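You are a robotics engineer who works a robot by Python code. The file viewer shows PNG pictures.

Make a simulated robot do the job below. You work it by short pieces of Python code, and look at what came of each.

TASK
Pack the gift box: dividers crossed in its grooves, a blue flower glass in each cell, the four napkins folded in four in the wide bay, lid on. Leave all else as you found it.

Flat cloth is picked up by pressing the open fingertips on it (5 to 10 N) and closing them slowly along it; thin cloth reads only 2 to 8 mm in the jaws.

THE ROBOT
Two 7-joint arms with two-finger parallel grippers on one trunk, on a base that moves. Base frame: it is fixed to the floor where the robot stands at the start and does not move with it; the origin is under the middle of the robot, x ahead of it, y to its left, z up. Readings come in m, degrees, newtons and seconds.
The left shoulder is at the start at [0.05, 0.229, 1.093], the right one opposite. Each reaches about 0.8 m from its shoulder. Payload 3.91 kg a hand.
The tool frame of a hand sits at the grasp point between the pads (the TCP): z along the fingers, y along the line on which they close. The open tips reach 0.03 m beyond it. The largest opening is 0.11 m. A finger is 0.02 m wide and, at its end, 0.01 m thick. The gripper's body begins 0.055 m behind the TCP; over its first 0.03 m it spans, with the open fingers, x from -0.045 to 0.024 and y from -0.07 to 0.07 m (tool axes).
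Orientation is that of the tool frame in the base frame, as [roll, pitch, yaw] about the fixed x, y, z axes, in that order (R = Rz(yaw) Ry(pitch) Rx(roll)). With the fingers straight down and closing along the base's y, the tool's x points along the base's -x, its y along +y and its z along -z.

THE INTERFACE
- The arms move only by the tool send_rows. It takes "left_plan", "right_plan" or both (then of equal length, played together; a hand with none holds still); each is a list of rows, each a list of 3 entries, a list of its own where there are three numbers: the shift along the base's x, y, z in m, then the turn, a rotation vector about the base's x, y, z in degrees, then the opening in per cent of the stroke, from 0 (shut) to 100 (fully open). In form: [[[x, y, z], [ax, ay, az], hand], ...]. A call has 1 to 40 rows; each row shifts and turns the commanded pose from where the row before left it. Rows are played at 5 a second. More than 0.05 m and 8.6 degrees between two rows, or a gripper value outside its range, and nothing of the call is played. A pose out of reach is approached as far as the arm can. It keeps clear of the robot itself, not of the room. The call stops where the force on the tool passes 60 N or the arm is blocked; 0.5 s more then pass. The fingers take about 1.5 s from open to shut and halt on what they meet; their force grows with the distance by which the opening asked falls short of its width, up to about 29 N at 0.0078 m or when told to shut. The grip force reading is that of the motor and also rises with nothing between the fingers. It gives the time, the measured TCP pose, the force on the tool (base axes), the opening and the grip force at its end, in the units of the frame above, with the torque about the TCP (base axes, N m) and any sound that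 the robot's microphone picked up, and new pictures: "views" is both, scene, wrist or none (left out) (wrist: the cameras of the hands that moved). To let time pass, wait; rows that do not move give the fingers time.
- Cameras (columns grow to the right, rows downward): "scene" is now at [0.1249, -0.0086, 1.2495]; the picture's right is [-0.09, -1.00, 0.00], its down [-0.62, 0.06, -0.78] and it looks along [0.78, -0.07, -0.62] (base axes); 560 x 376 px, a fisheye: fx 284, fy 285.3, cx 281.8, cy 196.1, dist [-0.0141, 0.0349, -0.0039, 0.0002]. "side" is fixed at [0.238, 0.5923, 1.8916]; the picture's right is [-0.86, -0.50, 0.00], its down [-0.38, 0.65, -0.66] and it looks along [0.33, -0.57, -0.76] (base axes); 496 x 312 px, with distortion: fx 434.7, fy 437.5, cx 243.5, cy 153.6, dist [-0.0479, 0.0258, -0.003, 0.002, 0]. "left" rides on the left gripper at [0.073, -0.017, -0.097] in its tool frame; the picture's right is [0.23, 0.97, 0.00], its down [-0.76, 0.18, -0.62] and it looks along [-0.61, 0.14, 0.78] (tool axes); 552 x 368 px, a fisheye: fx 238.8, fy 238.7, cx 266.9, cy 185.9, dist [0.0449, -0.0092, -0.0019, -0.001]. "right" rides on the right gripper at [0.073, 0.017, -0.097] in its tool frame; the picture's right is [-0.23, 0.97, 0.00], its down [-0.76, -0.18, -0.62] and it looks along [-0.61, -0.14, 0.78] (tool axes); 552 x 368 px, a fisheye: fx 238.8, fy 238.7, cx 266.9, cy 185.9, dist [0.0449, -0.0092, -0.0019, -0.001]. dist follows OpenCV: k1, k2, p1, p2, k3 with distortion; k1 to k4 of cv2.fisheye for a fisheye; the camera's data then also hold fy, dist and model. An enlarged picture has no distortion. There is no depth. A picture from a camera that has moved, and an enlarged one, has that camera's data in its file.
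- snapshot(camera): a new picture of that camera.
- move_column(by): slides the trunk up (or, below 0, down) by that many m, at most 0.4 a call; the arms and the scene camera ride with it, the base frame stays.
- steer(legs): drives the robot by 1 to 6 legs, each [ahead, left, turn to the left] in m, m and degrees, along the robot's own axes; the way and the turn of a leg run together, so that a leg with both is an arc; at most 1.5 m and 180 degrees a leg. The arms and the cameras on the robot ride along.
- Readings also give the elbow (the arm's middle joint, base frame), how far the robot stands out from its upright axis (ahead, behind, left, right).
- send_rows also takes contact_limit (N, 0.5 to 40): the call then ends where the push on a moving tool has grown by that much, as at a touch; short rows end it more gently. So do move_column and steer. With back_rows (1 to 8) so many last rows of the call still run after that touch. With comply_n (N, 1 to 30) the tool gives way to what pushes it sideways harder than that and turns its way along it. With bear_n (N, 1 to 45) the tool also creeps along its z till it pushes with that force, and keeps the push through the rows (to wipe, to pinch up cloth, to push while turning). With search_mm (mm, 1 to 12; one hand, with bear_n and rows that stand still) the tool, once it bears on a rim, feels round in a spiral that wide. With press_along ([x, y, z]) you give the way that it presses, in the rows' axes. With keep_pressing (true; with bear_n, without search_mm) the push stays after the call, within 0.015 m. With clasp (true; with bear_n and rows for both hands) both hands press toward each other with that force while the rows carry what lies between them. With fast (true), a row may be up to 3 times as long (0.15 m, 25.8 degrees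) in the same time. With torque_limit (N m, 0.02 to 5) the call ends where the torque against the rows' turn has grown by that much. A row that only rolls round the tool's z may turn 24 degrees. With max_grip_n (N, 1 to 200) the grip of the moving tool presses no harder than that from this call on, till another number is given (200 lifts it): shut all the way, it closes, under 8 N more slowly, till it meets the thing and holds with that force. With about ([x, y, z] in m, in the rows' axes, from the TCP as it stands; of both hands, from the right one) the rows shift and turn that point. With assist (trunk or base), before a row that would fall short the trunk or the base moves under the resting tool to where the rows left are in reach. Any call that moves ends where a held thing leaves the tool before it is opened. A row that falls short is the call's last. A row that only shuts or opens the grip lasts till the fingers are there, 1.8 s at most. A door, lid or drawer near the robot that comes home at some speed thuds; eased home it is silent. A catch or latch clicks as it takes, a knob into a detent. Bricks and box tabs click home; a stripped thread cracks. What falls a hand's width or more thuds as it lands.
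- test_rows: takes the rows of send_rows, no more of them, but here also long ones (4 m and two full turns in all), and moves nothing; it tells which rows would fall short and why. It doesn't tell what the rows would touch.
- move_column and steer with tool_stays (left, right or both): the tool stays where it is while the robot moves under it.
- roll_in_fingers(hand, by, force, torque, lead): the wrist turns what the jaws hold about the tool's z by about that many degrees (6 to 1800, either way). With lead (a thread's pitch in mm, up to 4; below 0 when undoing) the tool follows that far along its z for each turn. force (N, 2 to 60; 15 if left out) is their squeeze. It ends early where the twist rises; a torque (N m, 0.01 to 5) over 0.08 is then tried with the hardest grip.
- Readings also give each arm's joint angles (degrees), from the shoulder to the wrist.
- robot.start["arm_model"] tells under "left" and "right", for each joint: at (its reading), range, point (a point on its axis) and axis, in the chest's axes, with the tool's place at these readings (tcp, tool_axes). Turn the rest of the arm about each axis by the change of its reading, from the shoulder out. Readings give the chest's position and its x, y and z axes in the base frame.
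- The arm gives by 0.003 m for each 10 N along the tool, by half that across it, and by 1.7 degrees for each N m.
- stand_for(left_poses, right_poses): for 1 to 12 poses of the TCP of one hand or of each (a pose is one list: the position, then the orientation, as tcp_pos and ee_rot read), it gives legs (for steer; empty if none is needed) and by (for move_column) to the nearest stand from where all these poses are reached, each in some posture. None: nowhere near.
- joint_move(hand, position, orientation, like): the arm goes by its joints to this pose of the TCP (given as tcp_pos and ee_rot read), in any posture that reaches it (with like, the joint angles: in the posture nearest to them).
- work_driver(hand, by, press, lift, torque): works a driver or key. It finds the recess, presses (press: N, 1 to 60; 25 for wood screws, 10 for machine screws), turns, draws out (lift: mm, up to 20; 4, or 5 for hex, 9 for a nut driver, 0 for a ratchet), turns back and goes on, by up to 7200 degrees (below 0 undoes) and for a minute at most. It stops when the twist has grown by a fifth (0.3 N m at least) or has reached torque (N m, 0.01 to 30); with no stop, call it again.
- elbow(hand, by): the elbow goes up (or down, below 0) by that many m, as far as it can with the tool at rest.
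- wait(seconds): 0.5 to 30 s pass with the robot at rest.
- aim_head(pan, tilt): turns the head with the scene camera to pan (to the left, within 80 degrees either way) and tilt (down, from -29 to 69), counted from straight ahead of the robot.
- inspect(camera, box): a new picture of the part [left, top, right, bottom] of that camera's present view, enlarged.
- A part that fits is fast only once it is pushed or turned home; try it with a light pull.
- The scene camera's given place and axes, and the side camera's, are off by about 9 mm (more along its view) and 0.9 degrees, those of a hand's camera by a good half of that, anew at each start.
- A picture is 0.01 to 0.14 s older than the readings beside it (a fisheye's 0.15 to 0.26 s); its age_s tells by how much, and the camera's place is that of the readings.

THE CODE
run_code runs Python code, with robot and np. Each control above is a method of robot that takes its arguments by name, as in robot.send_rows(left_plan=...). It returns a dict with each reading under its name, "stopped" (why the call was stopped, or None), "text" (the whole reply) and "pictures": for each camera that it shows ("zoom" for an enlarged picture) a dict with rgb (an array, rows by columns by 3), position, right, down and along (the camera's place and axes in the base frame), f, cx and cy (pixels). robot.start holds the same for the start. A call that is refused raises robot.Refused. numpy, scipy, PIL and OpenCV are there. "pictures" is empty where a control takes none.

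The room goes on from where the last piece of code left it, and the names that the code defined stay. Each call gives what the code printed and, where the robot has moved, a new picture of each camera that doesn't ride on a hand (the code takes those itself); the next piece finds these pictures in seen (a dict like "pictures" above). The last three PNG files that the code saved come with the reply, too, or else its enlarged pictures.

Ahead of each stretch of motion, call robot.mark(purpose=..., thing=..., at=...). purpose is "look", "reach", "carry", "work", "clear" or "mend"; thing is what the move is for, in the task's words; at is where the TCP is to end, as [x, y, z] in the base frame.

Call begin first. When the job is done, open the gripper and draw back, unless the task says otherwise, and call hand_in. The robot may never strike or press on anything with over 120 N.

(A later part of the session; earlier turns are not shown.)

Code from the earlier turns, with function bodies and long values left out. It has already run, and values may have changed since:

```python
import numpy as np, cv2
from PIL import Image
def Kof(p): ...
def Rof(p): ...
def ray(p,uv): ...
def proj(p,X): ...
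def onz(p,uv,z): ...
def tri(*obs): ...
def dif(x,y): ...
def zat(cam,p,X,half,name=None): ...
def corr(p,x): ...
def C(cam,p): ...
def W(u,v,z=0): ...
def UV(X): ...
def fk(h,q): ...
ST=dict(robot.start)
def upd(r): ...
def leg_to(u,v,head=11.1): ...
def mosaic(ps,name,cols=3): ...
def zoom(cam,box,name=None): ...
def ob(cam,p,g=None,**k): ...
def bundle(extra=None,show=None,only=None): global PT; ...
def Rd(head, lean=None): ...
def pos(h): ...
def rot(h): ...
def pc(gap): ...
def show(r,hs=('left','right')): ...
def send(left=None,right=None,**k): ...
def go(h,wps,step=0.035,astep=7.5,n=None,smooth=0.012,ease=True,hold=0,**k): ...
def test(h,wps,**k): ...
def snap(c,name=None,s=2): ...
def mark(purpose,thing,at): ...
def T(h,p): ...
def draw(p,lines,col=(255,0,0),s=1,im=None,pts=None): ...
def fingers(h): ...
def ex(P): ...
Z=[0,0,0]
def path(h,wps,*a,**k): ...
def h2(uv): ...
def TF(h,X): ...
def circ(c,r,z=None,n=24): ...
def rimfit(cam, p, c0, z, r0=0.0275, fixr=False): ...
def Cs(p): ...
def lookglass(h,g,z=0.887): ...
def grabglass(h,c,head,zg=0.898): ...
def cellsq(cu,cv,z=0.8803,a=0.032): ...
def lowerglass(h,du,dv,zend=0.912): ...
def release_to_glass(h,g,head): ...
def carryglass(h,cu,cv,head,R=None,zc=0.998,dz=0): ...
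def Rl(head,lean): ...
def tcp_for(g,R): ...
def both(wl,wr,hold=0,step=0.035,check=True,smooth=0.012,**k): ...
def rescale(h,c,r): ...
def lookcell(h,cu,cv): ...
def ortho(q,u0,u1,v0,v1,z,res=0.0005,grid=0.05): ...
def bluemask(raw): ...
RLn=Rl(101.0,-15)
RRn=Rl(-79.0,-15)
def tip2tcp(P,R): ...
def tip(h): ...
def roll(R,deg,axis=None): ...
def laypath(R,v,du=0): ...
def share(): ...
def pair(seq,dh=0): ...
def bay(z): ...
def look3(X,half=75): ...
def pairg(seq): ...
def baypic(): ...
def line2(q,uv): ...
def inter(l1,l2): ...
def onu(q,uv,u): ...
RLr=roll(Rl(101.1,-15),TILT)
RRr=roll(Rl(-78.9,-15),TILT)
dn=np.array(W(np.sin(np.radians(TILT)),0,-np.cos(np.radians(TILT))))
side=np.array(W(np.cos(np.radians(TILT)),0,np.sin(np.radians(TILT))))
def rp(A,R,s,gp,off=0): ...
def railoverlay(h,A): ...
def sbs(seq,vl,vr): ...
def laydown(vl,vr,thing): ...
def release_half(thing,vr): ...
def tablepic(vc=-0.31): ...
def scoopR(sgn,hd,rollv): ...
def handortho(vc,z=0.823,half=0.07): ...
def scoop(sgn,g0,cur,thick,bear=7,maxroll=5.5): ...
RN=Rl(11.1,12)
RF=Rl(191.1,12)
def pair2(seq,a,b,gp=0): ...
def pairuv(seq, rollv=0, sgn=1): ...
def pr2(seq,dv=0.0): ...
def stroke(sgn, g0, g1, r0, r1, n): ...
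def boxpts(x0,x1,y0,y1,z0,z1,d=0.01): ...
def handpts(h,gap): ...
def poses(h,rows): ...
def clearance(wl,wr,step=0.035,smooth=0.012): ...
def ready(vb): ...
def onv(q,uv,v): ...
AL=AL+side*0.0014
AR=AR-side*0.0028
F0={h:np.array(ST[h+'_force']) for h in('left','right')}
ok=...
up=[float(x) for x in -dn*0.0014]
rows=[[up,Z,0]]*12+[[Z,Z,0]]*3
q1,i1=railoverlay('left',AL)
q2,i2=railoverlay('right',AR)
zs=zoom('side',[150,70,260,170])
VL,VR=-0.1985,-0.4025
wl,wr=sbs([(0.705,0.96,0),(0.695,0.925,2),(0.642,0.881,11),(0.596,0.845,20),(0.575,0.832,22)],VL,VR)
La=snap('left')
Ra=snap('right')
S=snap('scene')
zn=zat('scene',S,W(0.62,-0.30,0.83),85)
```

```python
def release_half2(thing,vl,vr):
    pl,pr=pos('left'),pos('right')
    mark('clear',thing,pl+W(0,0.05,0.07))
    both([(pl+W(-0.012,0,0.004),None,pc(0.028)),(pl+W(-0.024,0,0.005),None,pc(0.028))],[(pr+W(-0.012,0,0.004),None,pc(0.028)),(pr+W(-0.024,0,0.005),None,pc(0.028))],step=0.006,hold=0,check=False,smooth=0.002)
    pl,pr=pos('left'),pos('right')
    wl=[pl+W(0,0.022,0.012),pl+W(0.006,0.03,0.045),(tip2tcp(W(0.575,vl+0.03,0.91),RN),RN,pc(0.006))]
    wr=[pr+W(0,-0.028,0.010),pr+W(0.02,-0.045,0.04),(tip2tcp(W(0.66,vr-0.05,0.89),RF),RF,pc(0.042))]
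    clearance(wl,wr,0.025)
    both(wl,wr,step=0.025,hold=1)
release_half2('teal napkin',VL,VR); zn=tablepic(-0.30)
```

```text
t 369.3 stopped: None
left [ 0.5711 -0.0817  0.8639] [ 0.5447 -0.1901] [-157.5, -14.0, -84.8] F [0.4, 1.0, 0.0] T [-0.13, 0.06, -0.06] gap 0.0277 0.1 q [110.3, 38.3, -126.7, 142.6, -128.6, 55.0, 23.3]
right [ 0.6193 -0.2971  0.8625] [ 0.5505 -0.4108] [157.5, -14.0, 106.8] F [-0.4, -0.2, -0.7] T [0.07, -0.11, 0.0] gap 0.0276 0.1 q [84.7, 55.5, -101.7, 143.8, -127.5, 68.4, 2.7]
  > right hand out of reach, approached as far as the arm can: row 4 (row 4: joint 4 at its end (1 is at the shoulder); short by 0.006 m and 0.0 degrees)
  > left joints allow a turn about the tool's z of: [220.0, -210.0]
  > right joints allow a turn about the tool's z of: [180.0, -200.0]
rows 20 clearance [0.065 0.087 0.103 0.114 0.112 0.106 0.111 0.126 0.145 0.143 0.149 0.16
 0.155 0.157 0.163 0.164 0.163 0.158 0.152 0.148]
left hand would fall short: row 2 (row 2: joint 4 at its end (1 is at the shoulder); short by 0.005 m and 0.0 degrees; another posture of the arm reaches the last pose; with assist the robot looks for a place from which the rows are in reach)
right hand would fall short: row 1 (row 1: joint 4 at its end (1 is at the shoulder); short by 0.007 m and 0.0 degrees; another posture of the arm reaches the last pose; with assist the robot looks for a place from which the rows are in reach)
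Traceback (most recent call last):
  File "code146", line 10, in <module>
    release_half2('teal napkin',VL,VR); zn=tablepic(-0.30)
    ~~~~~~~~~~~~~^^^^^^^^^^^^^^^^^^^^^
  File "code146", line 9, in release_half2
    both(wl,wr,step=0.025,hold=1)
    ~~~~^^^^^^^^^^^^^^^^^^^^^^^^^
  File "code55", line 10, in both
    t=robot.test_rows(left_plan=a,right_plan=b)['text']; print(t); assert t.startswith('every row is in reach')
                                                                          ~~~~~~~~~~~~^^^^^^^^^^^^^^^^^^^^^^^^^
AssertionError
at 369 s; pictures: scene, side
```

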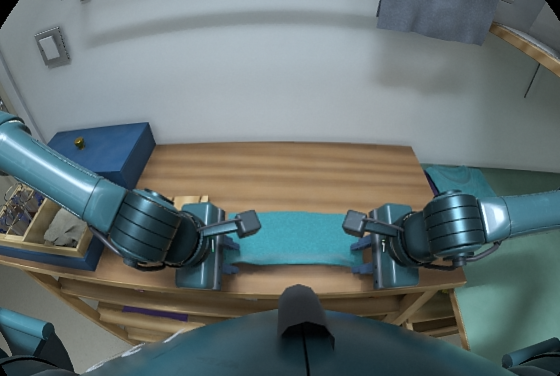

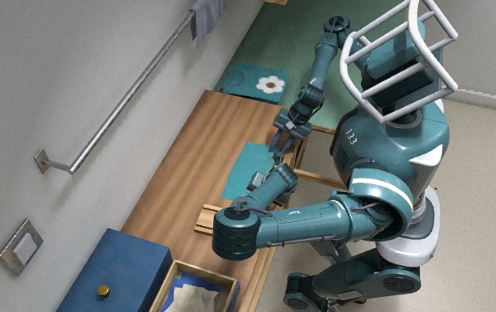

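```python
tl,tr=tip('left'),tip('right'); print(tl,tr)
R1=roll(RLn,14); R2=roll(RRn,14); R3=roll(RLn,4); R4=roll(RRn,4)
wl=[(tip2tcp(W(tl[0],tl[1]+0.022,0.848),R1),R1),(tip2tcp(W(tl[0]+0.008,tl[1]+0.03,0.882),R3),R3),(tip2tcp(W(0.575,VL+0.03,0.92),RN),RN,pc(0.006))]
wr=[(tip2tcp(W(tr[0],tr[1]-0.026,0.846),R2),R2),(tip2tcp(W(tr[0]+0.02,tr[1]-0.045,0.877),R4),R4),(tip2tcp(W(0.66,VR-0.05,0.89),RF),RF,pc(0.042))]
both(wl,wr,step=0.025,hold=2); print(tip('left'),tip('right')); zn=tablepic(-0.30)
```

```text
[ 0.5554 -0.198   0.837 ] [ 0.5613 -0.403   0.8356]
every row is in reach
t 373.6 stopped: None
left [ 0.5899 -0.0561  0.9499] [ 0.5681 -0.1686] [-180.0, 12.1, -169.0] F [0.3, 0.4, 0.3] T [-0.07, 0.05, -0.02] gap 0.0055 0.1 q [123.3, 36.2, -115.4, 131.7, -85.1, 69.5, -89.7]
right [ 0.7411 -0.3156  0.9197] [ 0.6665 -0.4524] [-179.7, 12.0, 11.4] F [1.2, 0.4, -1.1] T [-0.07, 0.17, 0.02] gap 0.0426 0.1 q [99.6, 38.5, -101.6, 95.5, -72.8, 90.4, 55.5]
  > left_mean force: [0.5, 0.2, 0.22]
  > right_mean force: [1.33, 0.66, -0.91]
  > left joints allow a turn about the tool's z of: [80.0, -270.0]
  > right joints allow a turn about the tool's z of: [120.0, -230.0]
[ 0.5744 -0.1686  0.9206] [ 0.6602 -0.4522  0.8904]
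at 374 s; pictures: scene, side, a.png, b.png
```

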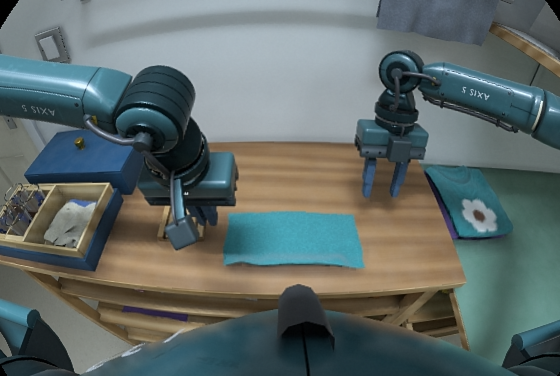

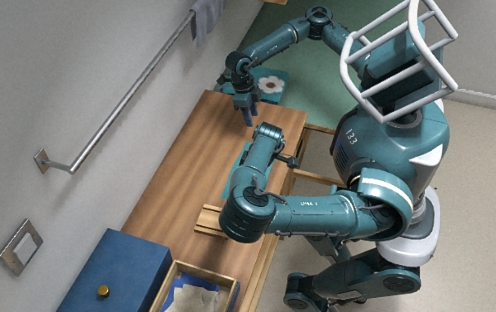

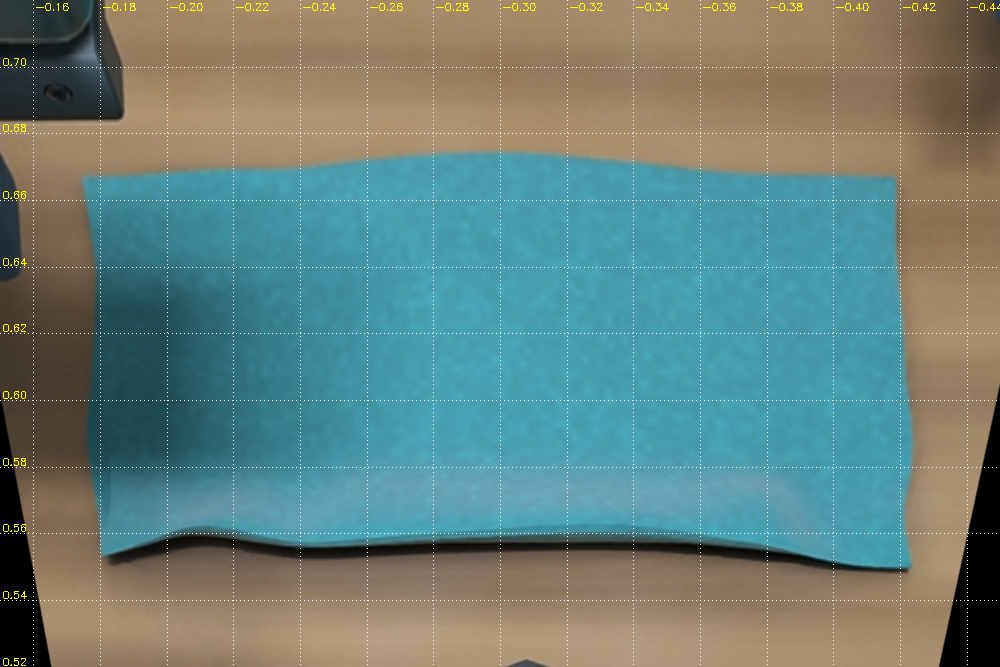

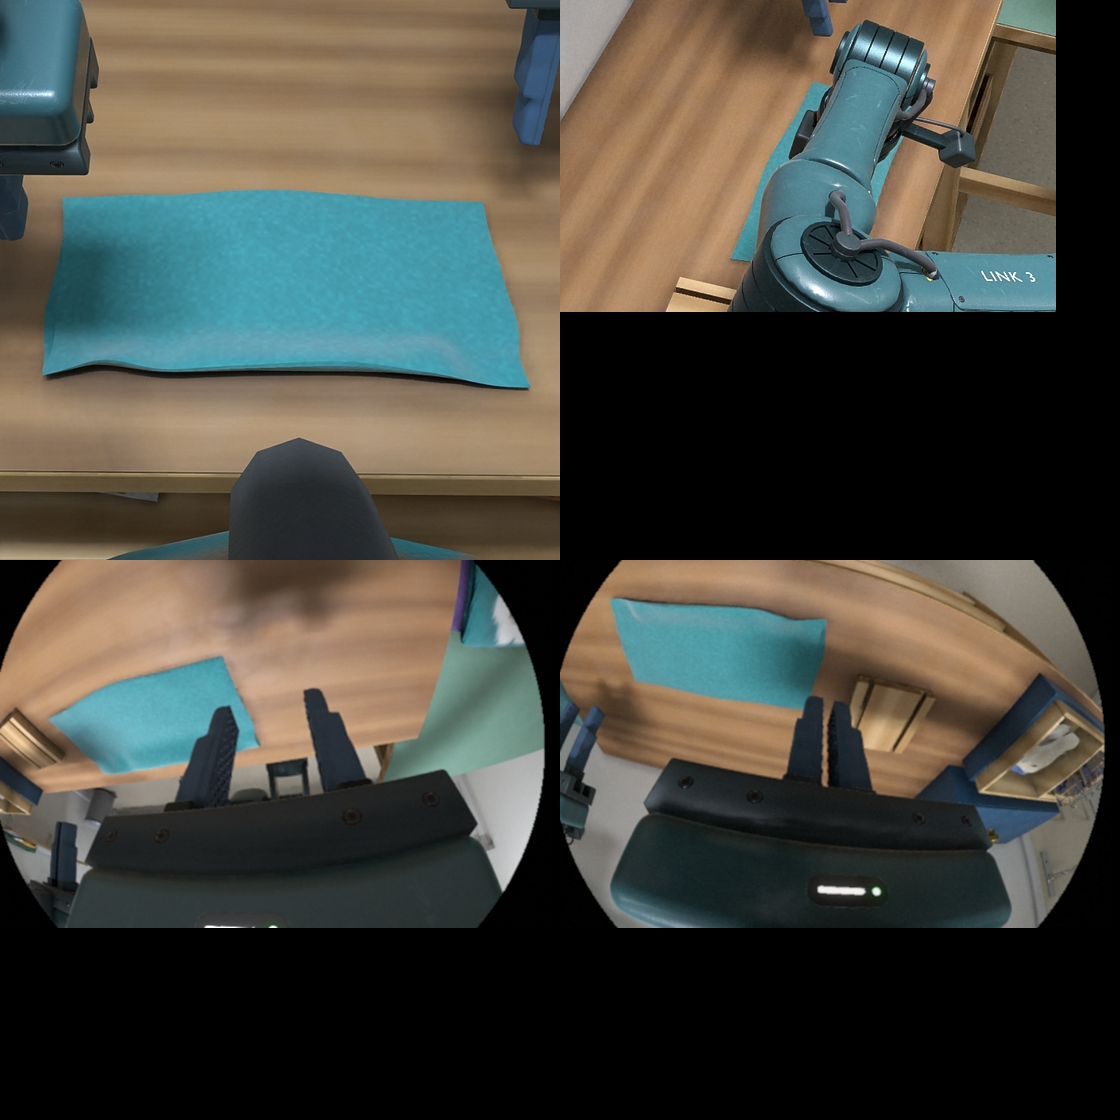

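```python
Ra=snap('right'); La=snap('left'); S=snap('scene')
q1=zat('right',Ra,W(0.655,-0.405,0.823),32); q2=zat('right',Ra,W(0.585,-0.415,0.823),28); q3=zat('scene',S,W(0.61,-0.41,0.823),32)
q4=zat('left',La,W(0.62,-0.185,0.823),50)
def enh(im):
    f=im.astype(np.float32); g=cv2.GaussianBlur(f,(0,0),25); return np.clip(128+(cv2.GaussianBlur(f,(0,0),1.2)-g)*5,0,255).astype(np.uint8)
mosaic([q1,q2,q3,q4,enh(q1['rgb']),enh(q3['rgb'])],'a',3)
```

```text
at 374 s; pictures: a.png
```

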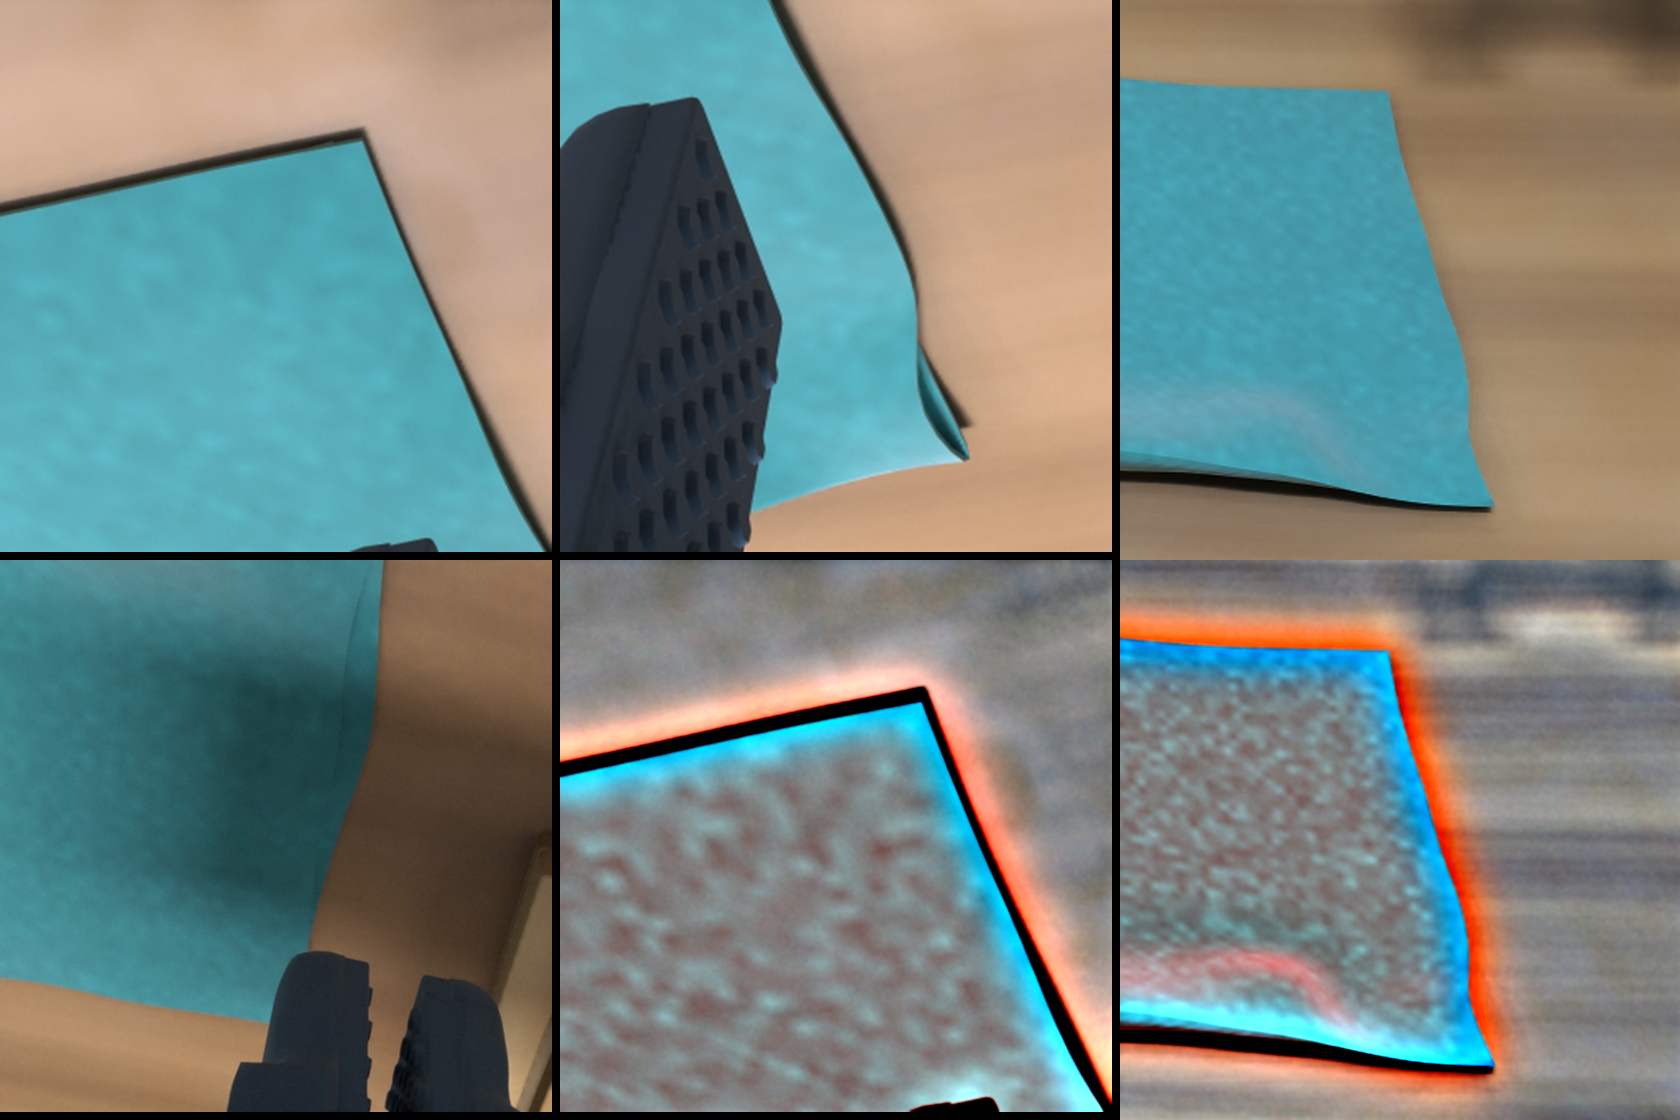

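```python
i1,raw1,_,_=ortho(C('left',q4),0.54,0.68,-0.22,-0.15,0.8225,res=0.00025,grid=0.01)
q5=zat('scene',S,W(0.61,-0.19,0.823),30)
i2,raw2,_,_=ortho(C('scene',q5),0.54,0.68,-0.22,-0.15,0.8225,res=0.00025,grid=0.01)
Image.fromarray(np.hstack([i1,enh(raw1),i2,enh(raw2)])).resize((1680,840)).save('a.png')
```

```text
at 374 s; pictures: a.png
```

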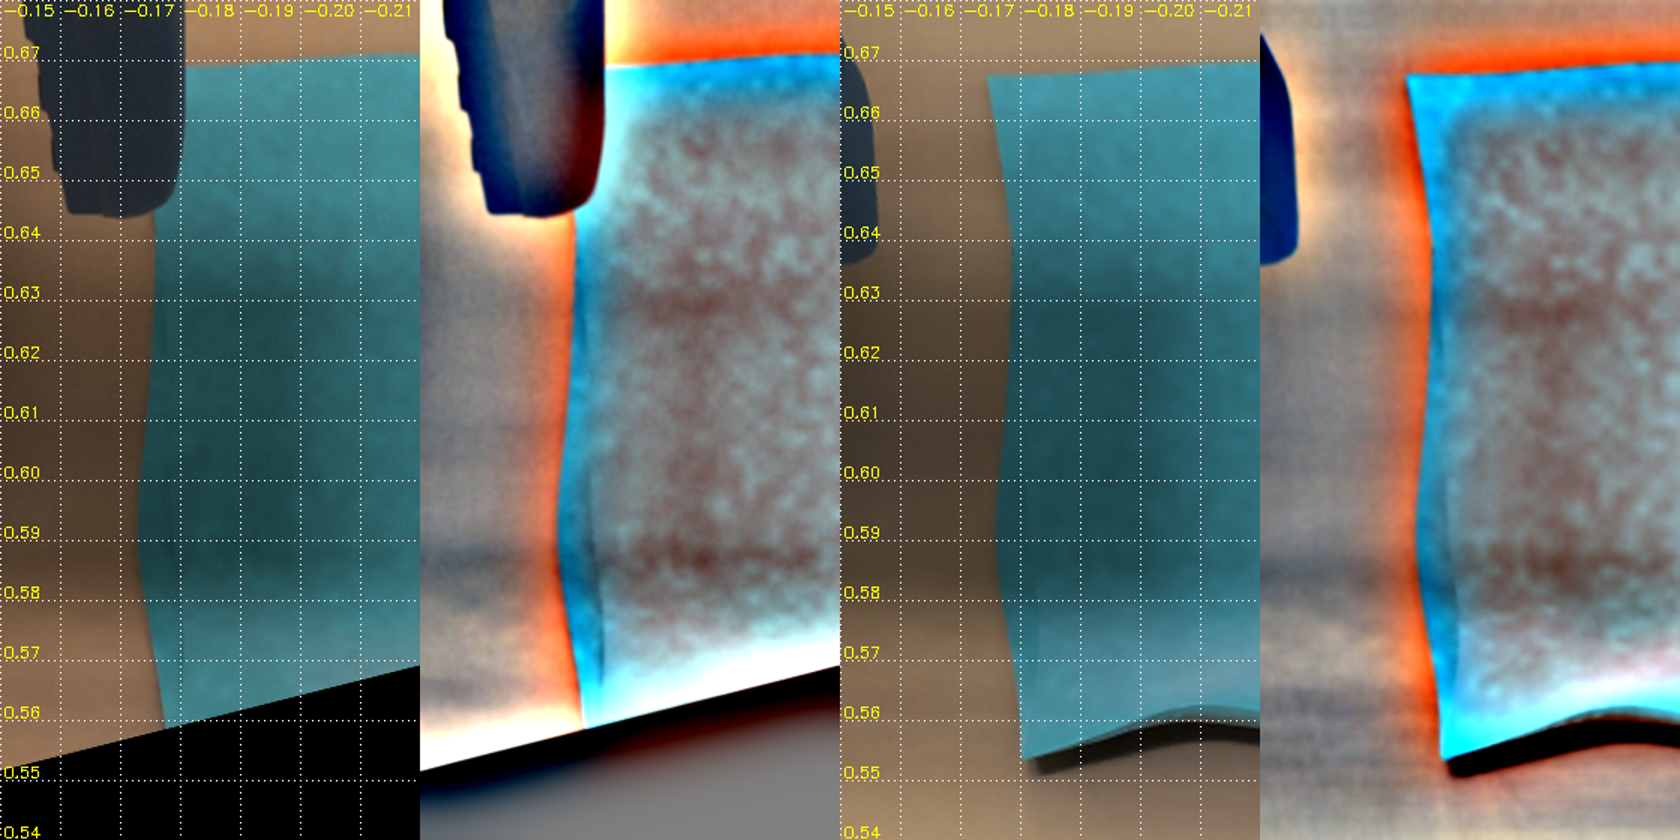

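```python
Rn,Rf=scoopR(-1,11.1,2.4); g=pc(0.038)
mark('reach','teal napkin',tip2tcp(W(0.570,-0.187,0.825),Rn))
wl=[(tip2tcp(W(0.570,-0.183,0.875),Rn),Rn,g),(tip2tcp(W(0.570,-0.187,0.832),Rn),Rn,g)]
wr=[(tip2tcp(W(0.660,-0.30,0.885),Rf),Rf,g),(tip2tcp(W(0.642,-0.20,0.865),Rf),Rf,g),(tip2tcp(W(0.635,-0.187,0.833),Rf),Rf,g)]
clearance(wl,wr,0.03,0.008)
both(wl,wr,step=0.03,hold=2,smooth=0.008)
T0={h:(np.array(ST[h+'_force']),np.array(ST[h+'_ft_torque'])) for h in('left','right')}
qs=handortho(-0.20)
```

```text
rows 12 clearance [0.132 0.11  0.085 0.06  0.04  0.037 0.035 0.031 0.027 0.024 0.018 0.012]
every row is in reach
t 376.6 stopped: None
left [ 0.589  -0.074   0.8605] [ 0.5637 -0.186 ] [-177.5, 12.0, -168.4] F [0.2, 0.5, 0.2] T [-0.08, 0.03, -0.01] gap 0.0365 0.1 q [111.3, 30.4, -122.7, 131.2, -103.5, 61.5, -78.1]
right [ 0.6644 -0.0584  0.8623] [ 0.6407 -0.1852] [177.4, 12.2, 10.5] F [1.6, 0.4, -0.8] T [-0.05, 0.21, 0.02] gap 0.0396 0.0 q [91.1, -7.3, -101.4, 65.9, -73.3, 86.1, 71.9]
  > left_mean force: [0.34, 0.6, 0.2]
  > right_mean force: [1.49, 0.58, -1.17]
  > left joints allow a turn about the tool's z of: [100.0, -260.0]
  > right joints allow a turn about the tool's z of: [100.0, -240.0]
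at 377 s; pictures: scene, side, a.png
```

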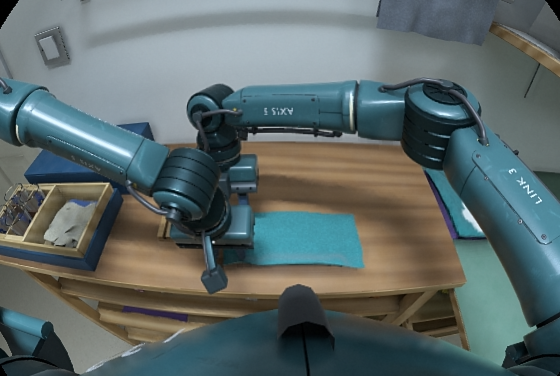

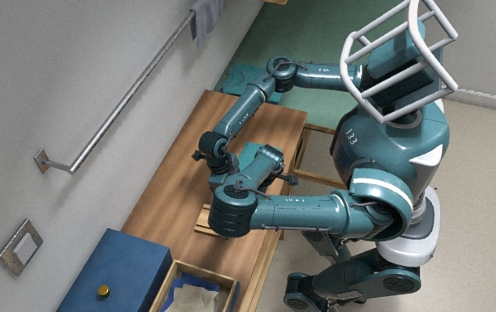

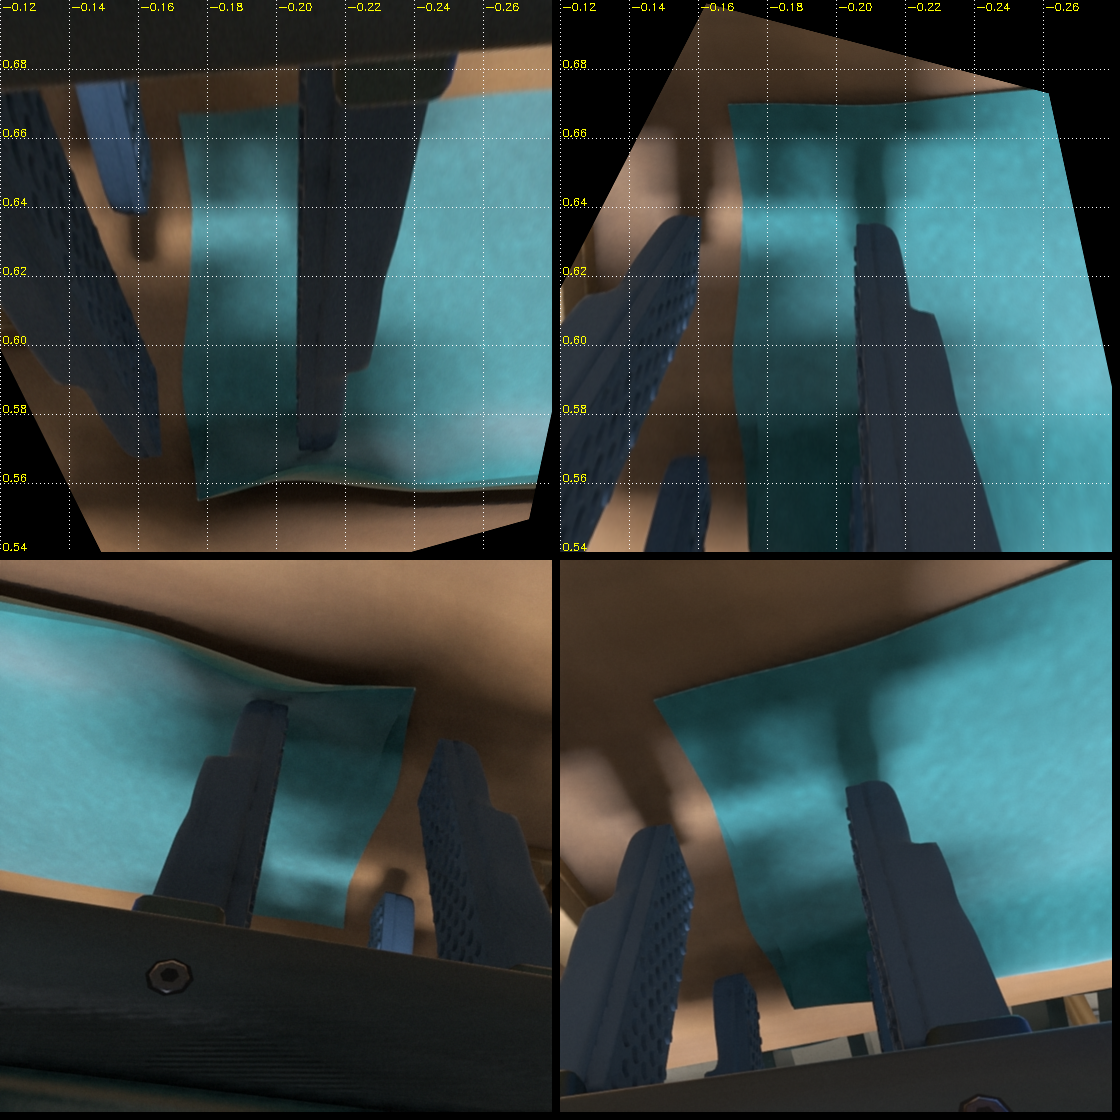

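```python
wl=[(tip2tcp(W(0.568,-0.187,0.8245),Rn),Rn,g)]; wr=[(tip2tcp(W(0.633,-0.186,0.826),Rf),Rf,g)]
both(wl,wr,step=0.004,smooth=0.001)
send(left=[[Z,Z,g]]*3,right=[[Z,Z,g]]*3,bear_n=6); share()
scoop(-1,0.038,2.4,0.0020,maxroll=6.5)
a,b=tip('left'),tip('right')
mark('carry','teal napkin',tip2tcp(W(a[0],a[1]-0.02,0.875),RN))
wl,wr=pair2([(0,-0.001,0.834),(0,-0.006,0.85),(0,-0.02,0.875)],a,b)
both(wl,wr,step=0.010,hold=2,max_grip_n=200)
zn,za,zb=look3(W(0.605,-0.225,0.85))
```

```text
every row is in reach
t 377.3 stopped: None
left [ 0.5868 -0.0745  0.8542] [ 0.5615 -0.1861] [-177.6, 12.0, -168.4] F [0.4, 0.5, 0.4] T [-0.08, 0.07, 0.0] gap 0.0365 0.1 q [110.5, 30.1, -123.2, 131.4, -105.0, 61.3, -77.0]
right [ 0.663  -0.0585  0.8552] [ 0.6393 -0.185 ] [177.3, 11.7, 10.5] F [1.3, 0.3, -1.0] T [-0.06, 0.18, 0.02] gap 0.0396 0.1 q [90.7, -7.2, -102.0, 66.6, -74.0, 85.1, 72.5]
  > left joints allow a turn about the tool's z of: [100.0, -260.0]
  > right joints allow a turn about the tool's z of: [100.0, -240.0]
t 378.1 stopped: None
left [ 0.5876 -0.0745  0.8523] [ 0.5623 -0.1862] [-177.7, 12.3, -168.5] F [0.0, 1.8, 8.9] T [0.15, 0.14, 0.01] gap 0.0366 0.5 q [110.1, 29.9, -123.4, 131.1, -105.5, 61.3, -76.9]
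right [ 0.6627 -0.0585  0.8535] [ 0.639 -0.185] [177.7, 11.4, 10.5] F [2.6, -0.7, 6.8] T [0.06, 0.14, 0.0] gap 0.0393 0.2 q [90.4, -7.1, -102.1, 66.7, -74.3, 84.5, 72.5]
  > left_mean force: [0.27, 0.97, 2.72]
  > right_mean force: [2.18, -0.09, 2.66]
  > left joints allow a turn about the tool's z of: [100.0, -160.0]
  > right joints allow a turn about the tool's z of: [100.0, -240.0]
left [-0.2  1.3  8.7] load offset along v 0.0251 [ 0.5687 -0.1874  0.823 ]
right [ 1.  -1.1  7.6] load offset along v 0.0185 [ 0.6331 -0.1861  0.8241]
t 381.3 stopped: None
left [ 0.5913 -0.0894  0.8525] [ 0.563  -0.2016] [-173.2, 11.9, -167.5] F [-0.6, 2.3, 8.6] T [-0.07, 0.1, -0.02] gap 0.0016 28.9 q [108.5, 30.5, -121.8, 130.7, -106.7, 58.5, -76.1]
right [ 0.6639 -0.0723  0.8536] [ 0.6376 -0.1988] [173.7, 11.7, 9.9] F [1.5, 1.7, 4.6] T [-0.09, 0.22, 0.0] gap 0.0043 29.4 q [91.2, -7.0, -103.3, 67.1, -74.0, 87.4, 73.1]
  > left_mean force: [0.0, 2.09, 6.85]
  > right_mean force: [1.47, 2.12, 7.39]
  > left joints allow a turn about the tool's z of: [110.0, -160.0]
  > right joints allow a turn about the tool's z of: [100.0, -180.0]
left [-0.8  1.8  8.4] load offset along v -0.0005 [ 0.5693 -0.205   0.8234]
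right [-0.1  1.3  5.4] load offset along v -0.0107 [ 0.6314 -0.2019  0.8244]
every row is in reach
t 383.2 stopped: None
left [ 0.5956 -0.112   0.9016] [ 0.5629 -0.2246] [179.7, 12.0, -169.0] F [0.5, 0.6, 0.2] T [-0.1, 0.05, -0.03] gap 0.0016 28.4 q [114.3, 22.8, -114.6, 127.2, -92.6, 67.8, -77.9]
right [ 0.6693 -0.0966  0.9023] [ 0.6382 -0.2236] [179.6, 12.0, 10.9] F [1.2, 0.6, -1.4] T [-0.1, 0.19, 0.01] gap 0.0041 28.9 q [95.3, 2.2, -98.5, 77.3, -71.4, 86.7, 73.8]
  > left_mean force: [0.5, 0.46, 0.38]
  > right_mean force: [1.11, 0.34, -1.44]
  > left joints allow a turn about the tool's z of: [90.0, -250.0]
  > right joints allow a turn about the tool's z of: [130.0, -240.0]
at 383 s; pictures: scene, side, a.png
```

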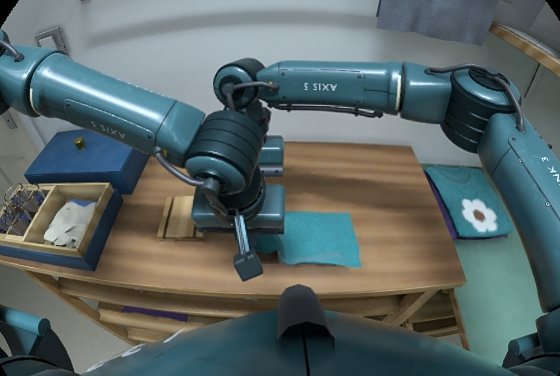

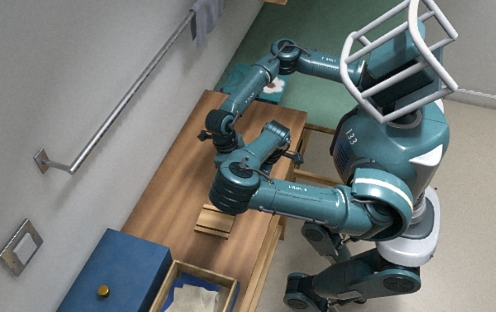

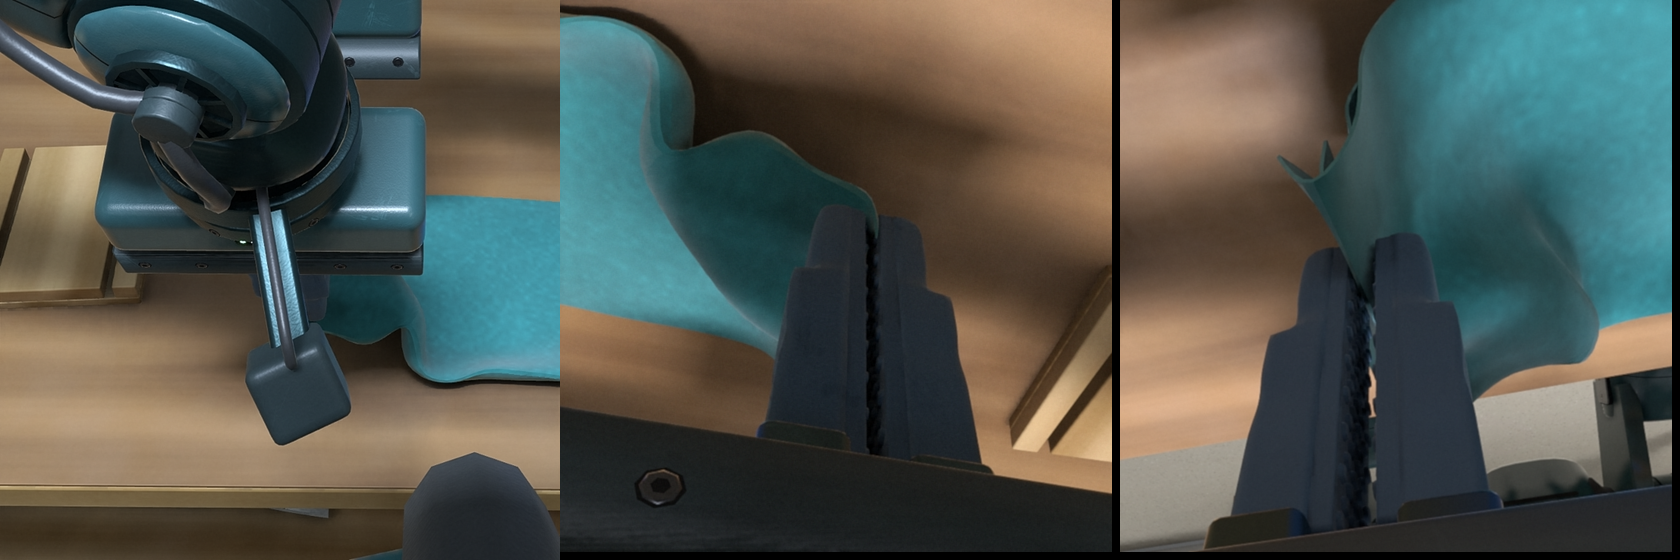

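```python
UNc,UFc=0.569,0.633
mark('carry','teal napkin',tip2tcp(W(UNc,0.04,1.075),RN))
wl,wr=pr2([(-0.275,0.935,0),(-0.34,1.01,0),(-0.39,1.078,0)])
both(wl,wr,step=0.025,hold=1)
r=upd(robot.steer(legs=[leg_to(0.212,0.158)])); show(r)
r=upd(robot.wait(seconds=0.6))
print(ST['robot x, y, heading'],UV(np.array(ST['robot x, y, heading'][:2]+[0])),tip('left'),tip('right'))
zn,za,zb=look3(W(0.605,0.08,0.93),half=85)
```

```text
every row is in reach
t 386.4 stopped: None
left [ 0.6269 -0.2746  1.1072] [ 0.5623 -0.3902] [-179.9, 12.1, -168.8] F [0.7, 0.4, 0.3] T [-0.08, 0.06, -0.02] gap 0.0016 29.0 q [128.7, -2.8, -90.9, 88.9, -63.4, 88.4, -89.2]
right [ 0.7024 -0.2586  1.1086] [ 0.6395 -0.389 ] [179.7, 12.1, 10.9] F [0.8, 0.7, -1.4] T [-0.12, 0.16, 0.04] gap 0.0041 28.4 q [119.5, 27.1, -95.3, 86.6, -53.4, 105.6, 63.4]
  > left joints allow a turn about the tool's z of: [90.0, -200.0]
  > right joints allow a turn about the tool's z of: [140.0, -240.0]
t 390.9 stopped: None
left [0.5355 0.1533 1.107 ] [0.555  0.0473] [-180.0, 12.1, -168.9] F [0.9, 0.6, -0.2] T [-0.1, 0.06, -0.02] gap 0.0016 29.6 q [128.7, -2.7, -90.9, 88.9, -63.4, 88.4, -89.2]
right [0.6112 0.1687 1.1085] [0.6322 0.0479] [-179.8, 12.1, 10.9] F [1.3, 0.1, -1.6] T [-0.05, 0.23, 0.0] gap 0.0041 29.4 q [119.4, 27.4, -95.1, 86.8, -53.3, 105.4, 63.3]
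[0.1784, 0.1929, 11.4] [0.2122 0.1549 0.    ] [0.5613 0.0478 1.0778] [0.6259 0.0485 1.0793]
at 392 s; pictures: scene, side, a.png
```

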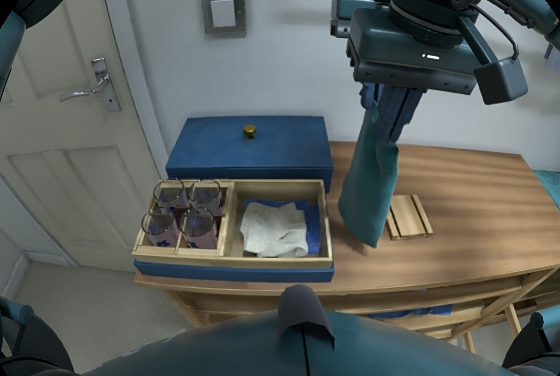

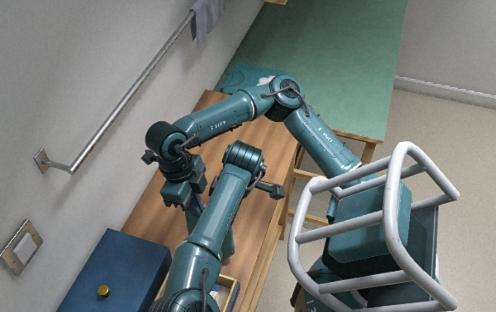

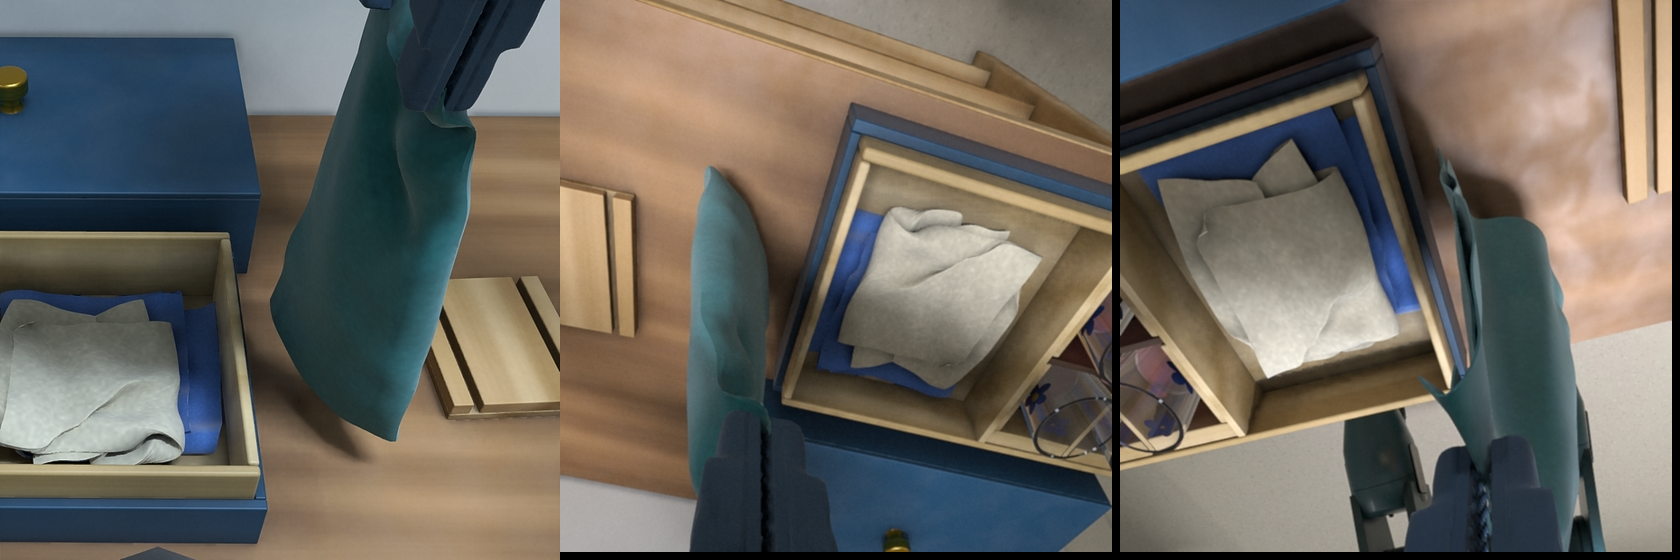

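```python
try:
    print(UV(tri([C('scene',zn),C('left',za)],[(396,440),(150,166)])))
except Exception as e: print(e)
```

```text
float() argument must be a string or a real number, not 'dict'
at 392 s; pictures: none, as the robot has not moved
```

```python
X,e=tri((C('scene',zn),(396,440)),(C('left',za),(150,166))); print(UV(X),e)
X,e=tri((C('scene',zn),(271,300)),(C('right',zb),(323,152))); print(UV(X),e)
```

```text
[0.5565 0.0059 0.8655] [0.0005, 0.0005]
[0.6565 0.0583 0.8612] [0.0002, 0.0002]
at 392 s; pictures: none, as the robot has not moved
```

```python
UNc,UFc=0.564,0.629
mark('work','teal napkin',tip2tcp(W(UNc,0.24,0.95),RN))
wl,wr=pr2([(0.055,1.052,0),(0.10,1.025,0),(0.16,0.99,0),(0.205,0.968,0),(0.238,0.952,0)])
both(wl,wr,step=0.016,hold=2,smooth=0.006)
zn,za,zb=look3(W(0.61,0.14,0.88))
```

```text
every row is in reach
t 395.7 stopped: None
left [0.5015 0.341  0.9808] [0.5578 0.2381] [-179.9, 12.1, -168.9] F [0.7, 0.5, 0.2] T [-0.09, 0.07, -0.01] gap 0.0016 28.9 q [121.0, 32.1, -105.5, 128.1, -80.4, 76.0, -87.5]
right [0.5771 0.3557 0.9819] [0.6348 0.2379] [-179.9, 12.0, 10.9] F [1.3, 0.7, -1.5] T [-0.13, 0.21, 0.02] gap 0.0041 28.9 q [106.0, -2.7, -98.8, 70.1, -60.2, 90.5, 71.2]
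  > left_mean force: [0.86, 0.68, 0.08]
  > right_mean force: [1.19, 0.82, -1.29]
  > left joints allow a turn about the tool's z of: [80.0, -290.0]
  > right joints allow a turn about the tool's z of: [120.0, -240.0]
at 396 s; pictures: scene, side, a.png
```

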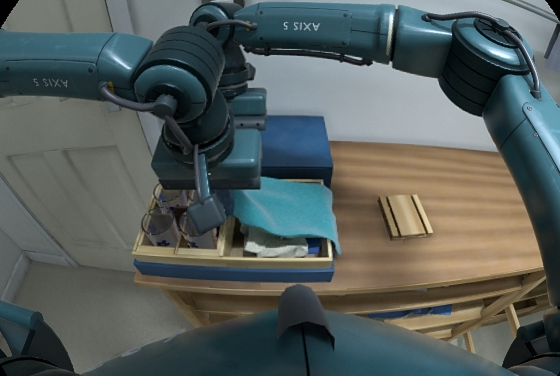

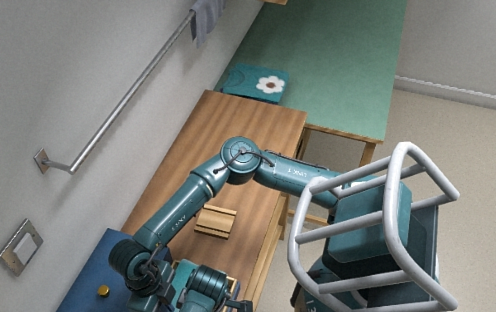

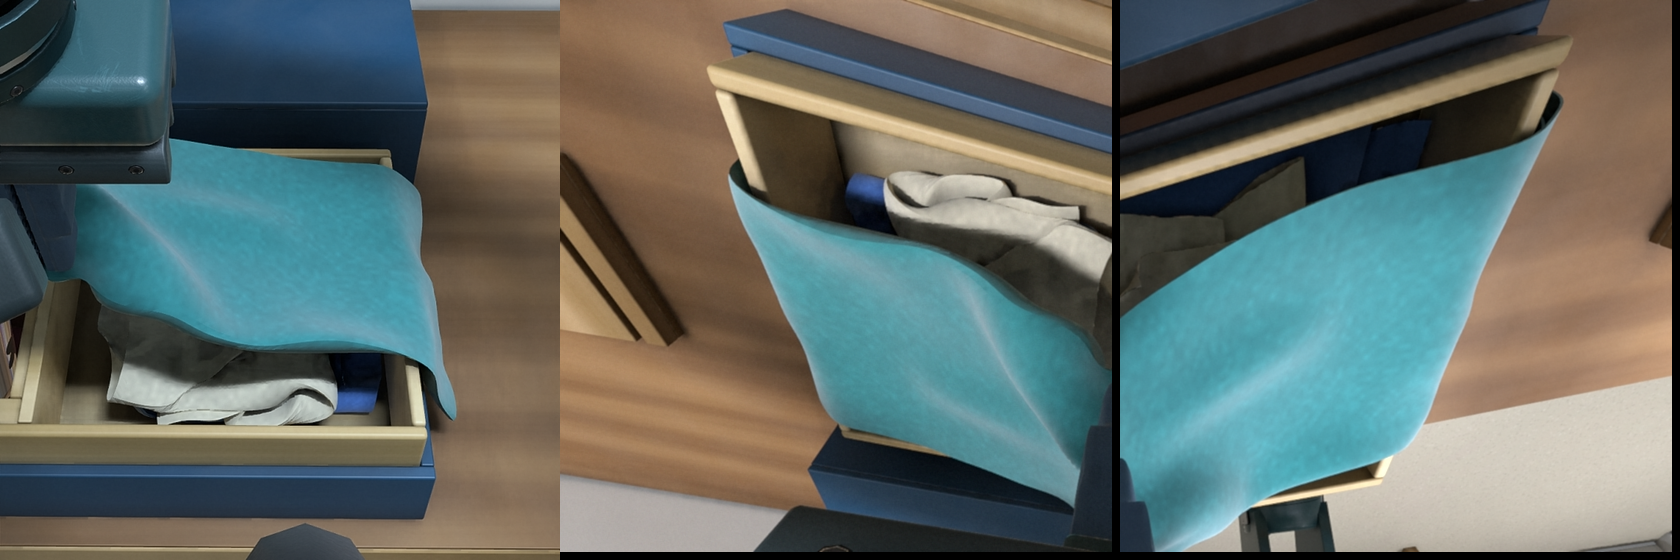

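```python
mark('work','teal napkin',tip2tcp(W(UNc,0.268,0.947),RN))
wl,wr=pr2([(0.268,0.947,0)])
both(wl,wr,step=0.008,hold=3,smooth=0.004)
zn,za,zb=look3(W(0.61,0.15,0.88))
```

```text
every row is in reach
t 397.5 stopped: None
left [0.4957 0.3701 0.9764] [0.5577 0.2677] [-179.9, 12.1, -169.0] F [0.7, 0.5, 0.1] T [-0.09, 0.04, -0.02] gap 0.0016 29.3 q [120.8, 38.4, -106.7, 131.1, -82.0, 76.7, -90.7]
right [0.572  0.3856 0.9779] [0.6355 0.2683] [-179.9, 12.1, 11.4] F [1.1, 0.4, -1.5] T [-0.08, 0.22, 0.0] gap 0.0041 28.4 q [105.1, -8.7, -98.8, 63.0, -60.3, 91.2, 69.9]
  > left_mean force: [0.7, 0.66, 0.14]
  > right_mean force: [1.05, 0.42, -1.45]
  > left joints allow a turn about the tool's z of: [80.0, -280.0]
  > right joints allow a turn about the tool's z of: [120.0, -240.0]
at 398 s; pictures: scene, side, a.png
```

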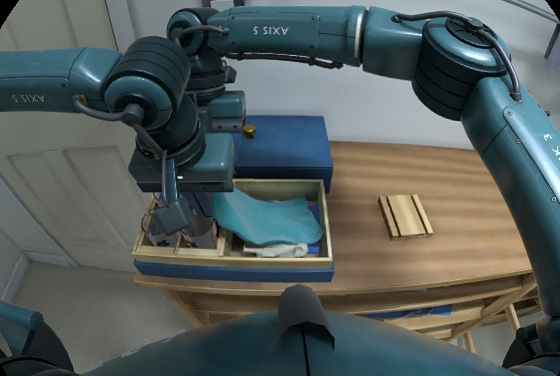

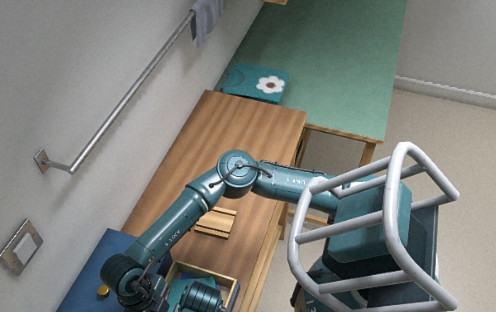

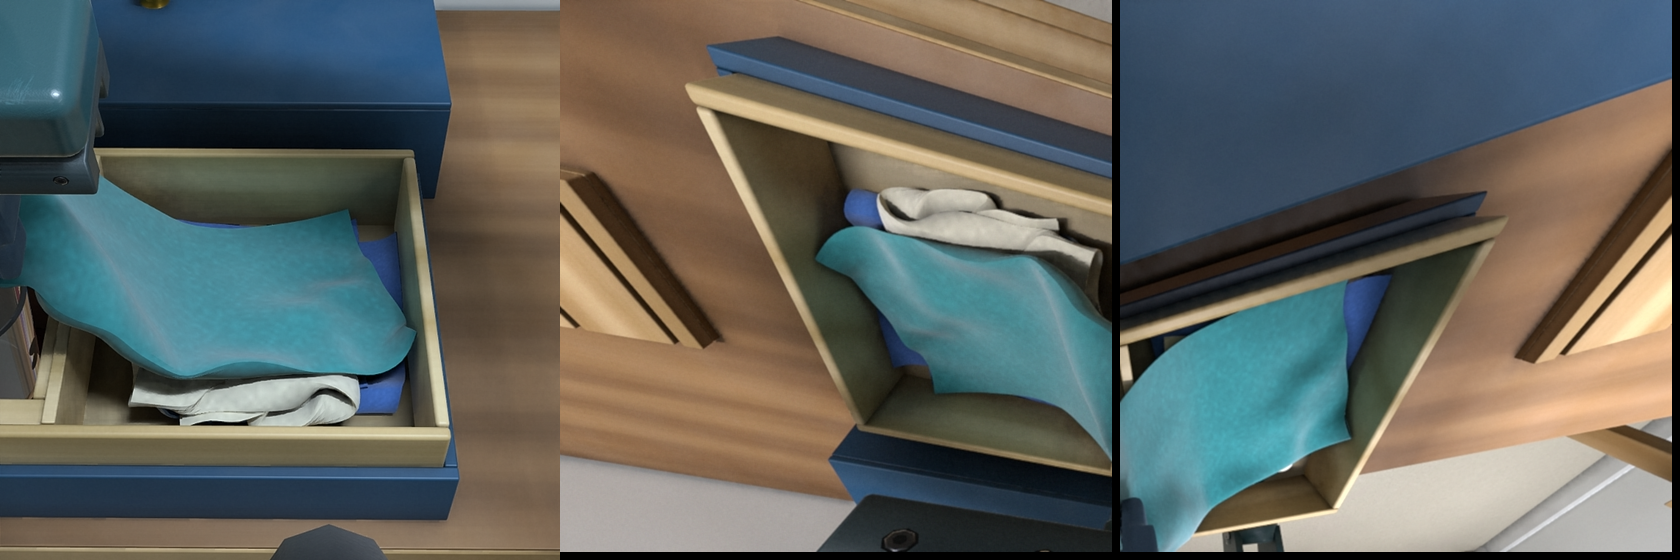

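```python
X,e=tri((C('scene',zn),(415,330)),(C('left',za),(256,260))); print(UV(X),e)
X,e=tri((C('scene',zn),(348,211)),(C('left',za),(374,392))); print(UV(X),e)
i1=ortho(C('left',za),0.52,0.71,0.07,0.26,0.845,res=0.00035,grid=0.02)[0]; i2=ortho(C('right',zb),0.52,0.71,0.07,0.26,0.845,res=0.00035,grid=0.02)[0]; i3=ortho(C('scene',zn),0.52,0.71,0.07,0.26,0.845,res=0.00035,grid=0.02)[0]
mosaic([i1,i2,i3],'a',3)
```

```text
[0.592  0.0894 0.8637] [0.0, 0.0]
[0.6892 0.1152 0.8399] [0.0007, 0.0007]
at 398 s; pictures: a.png
```

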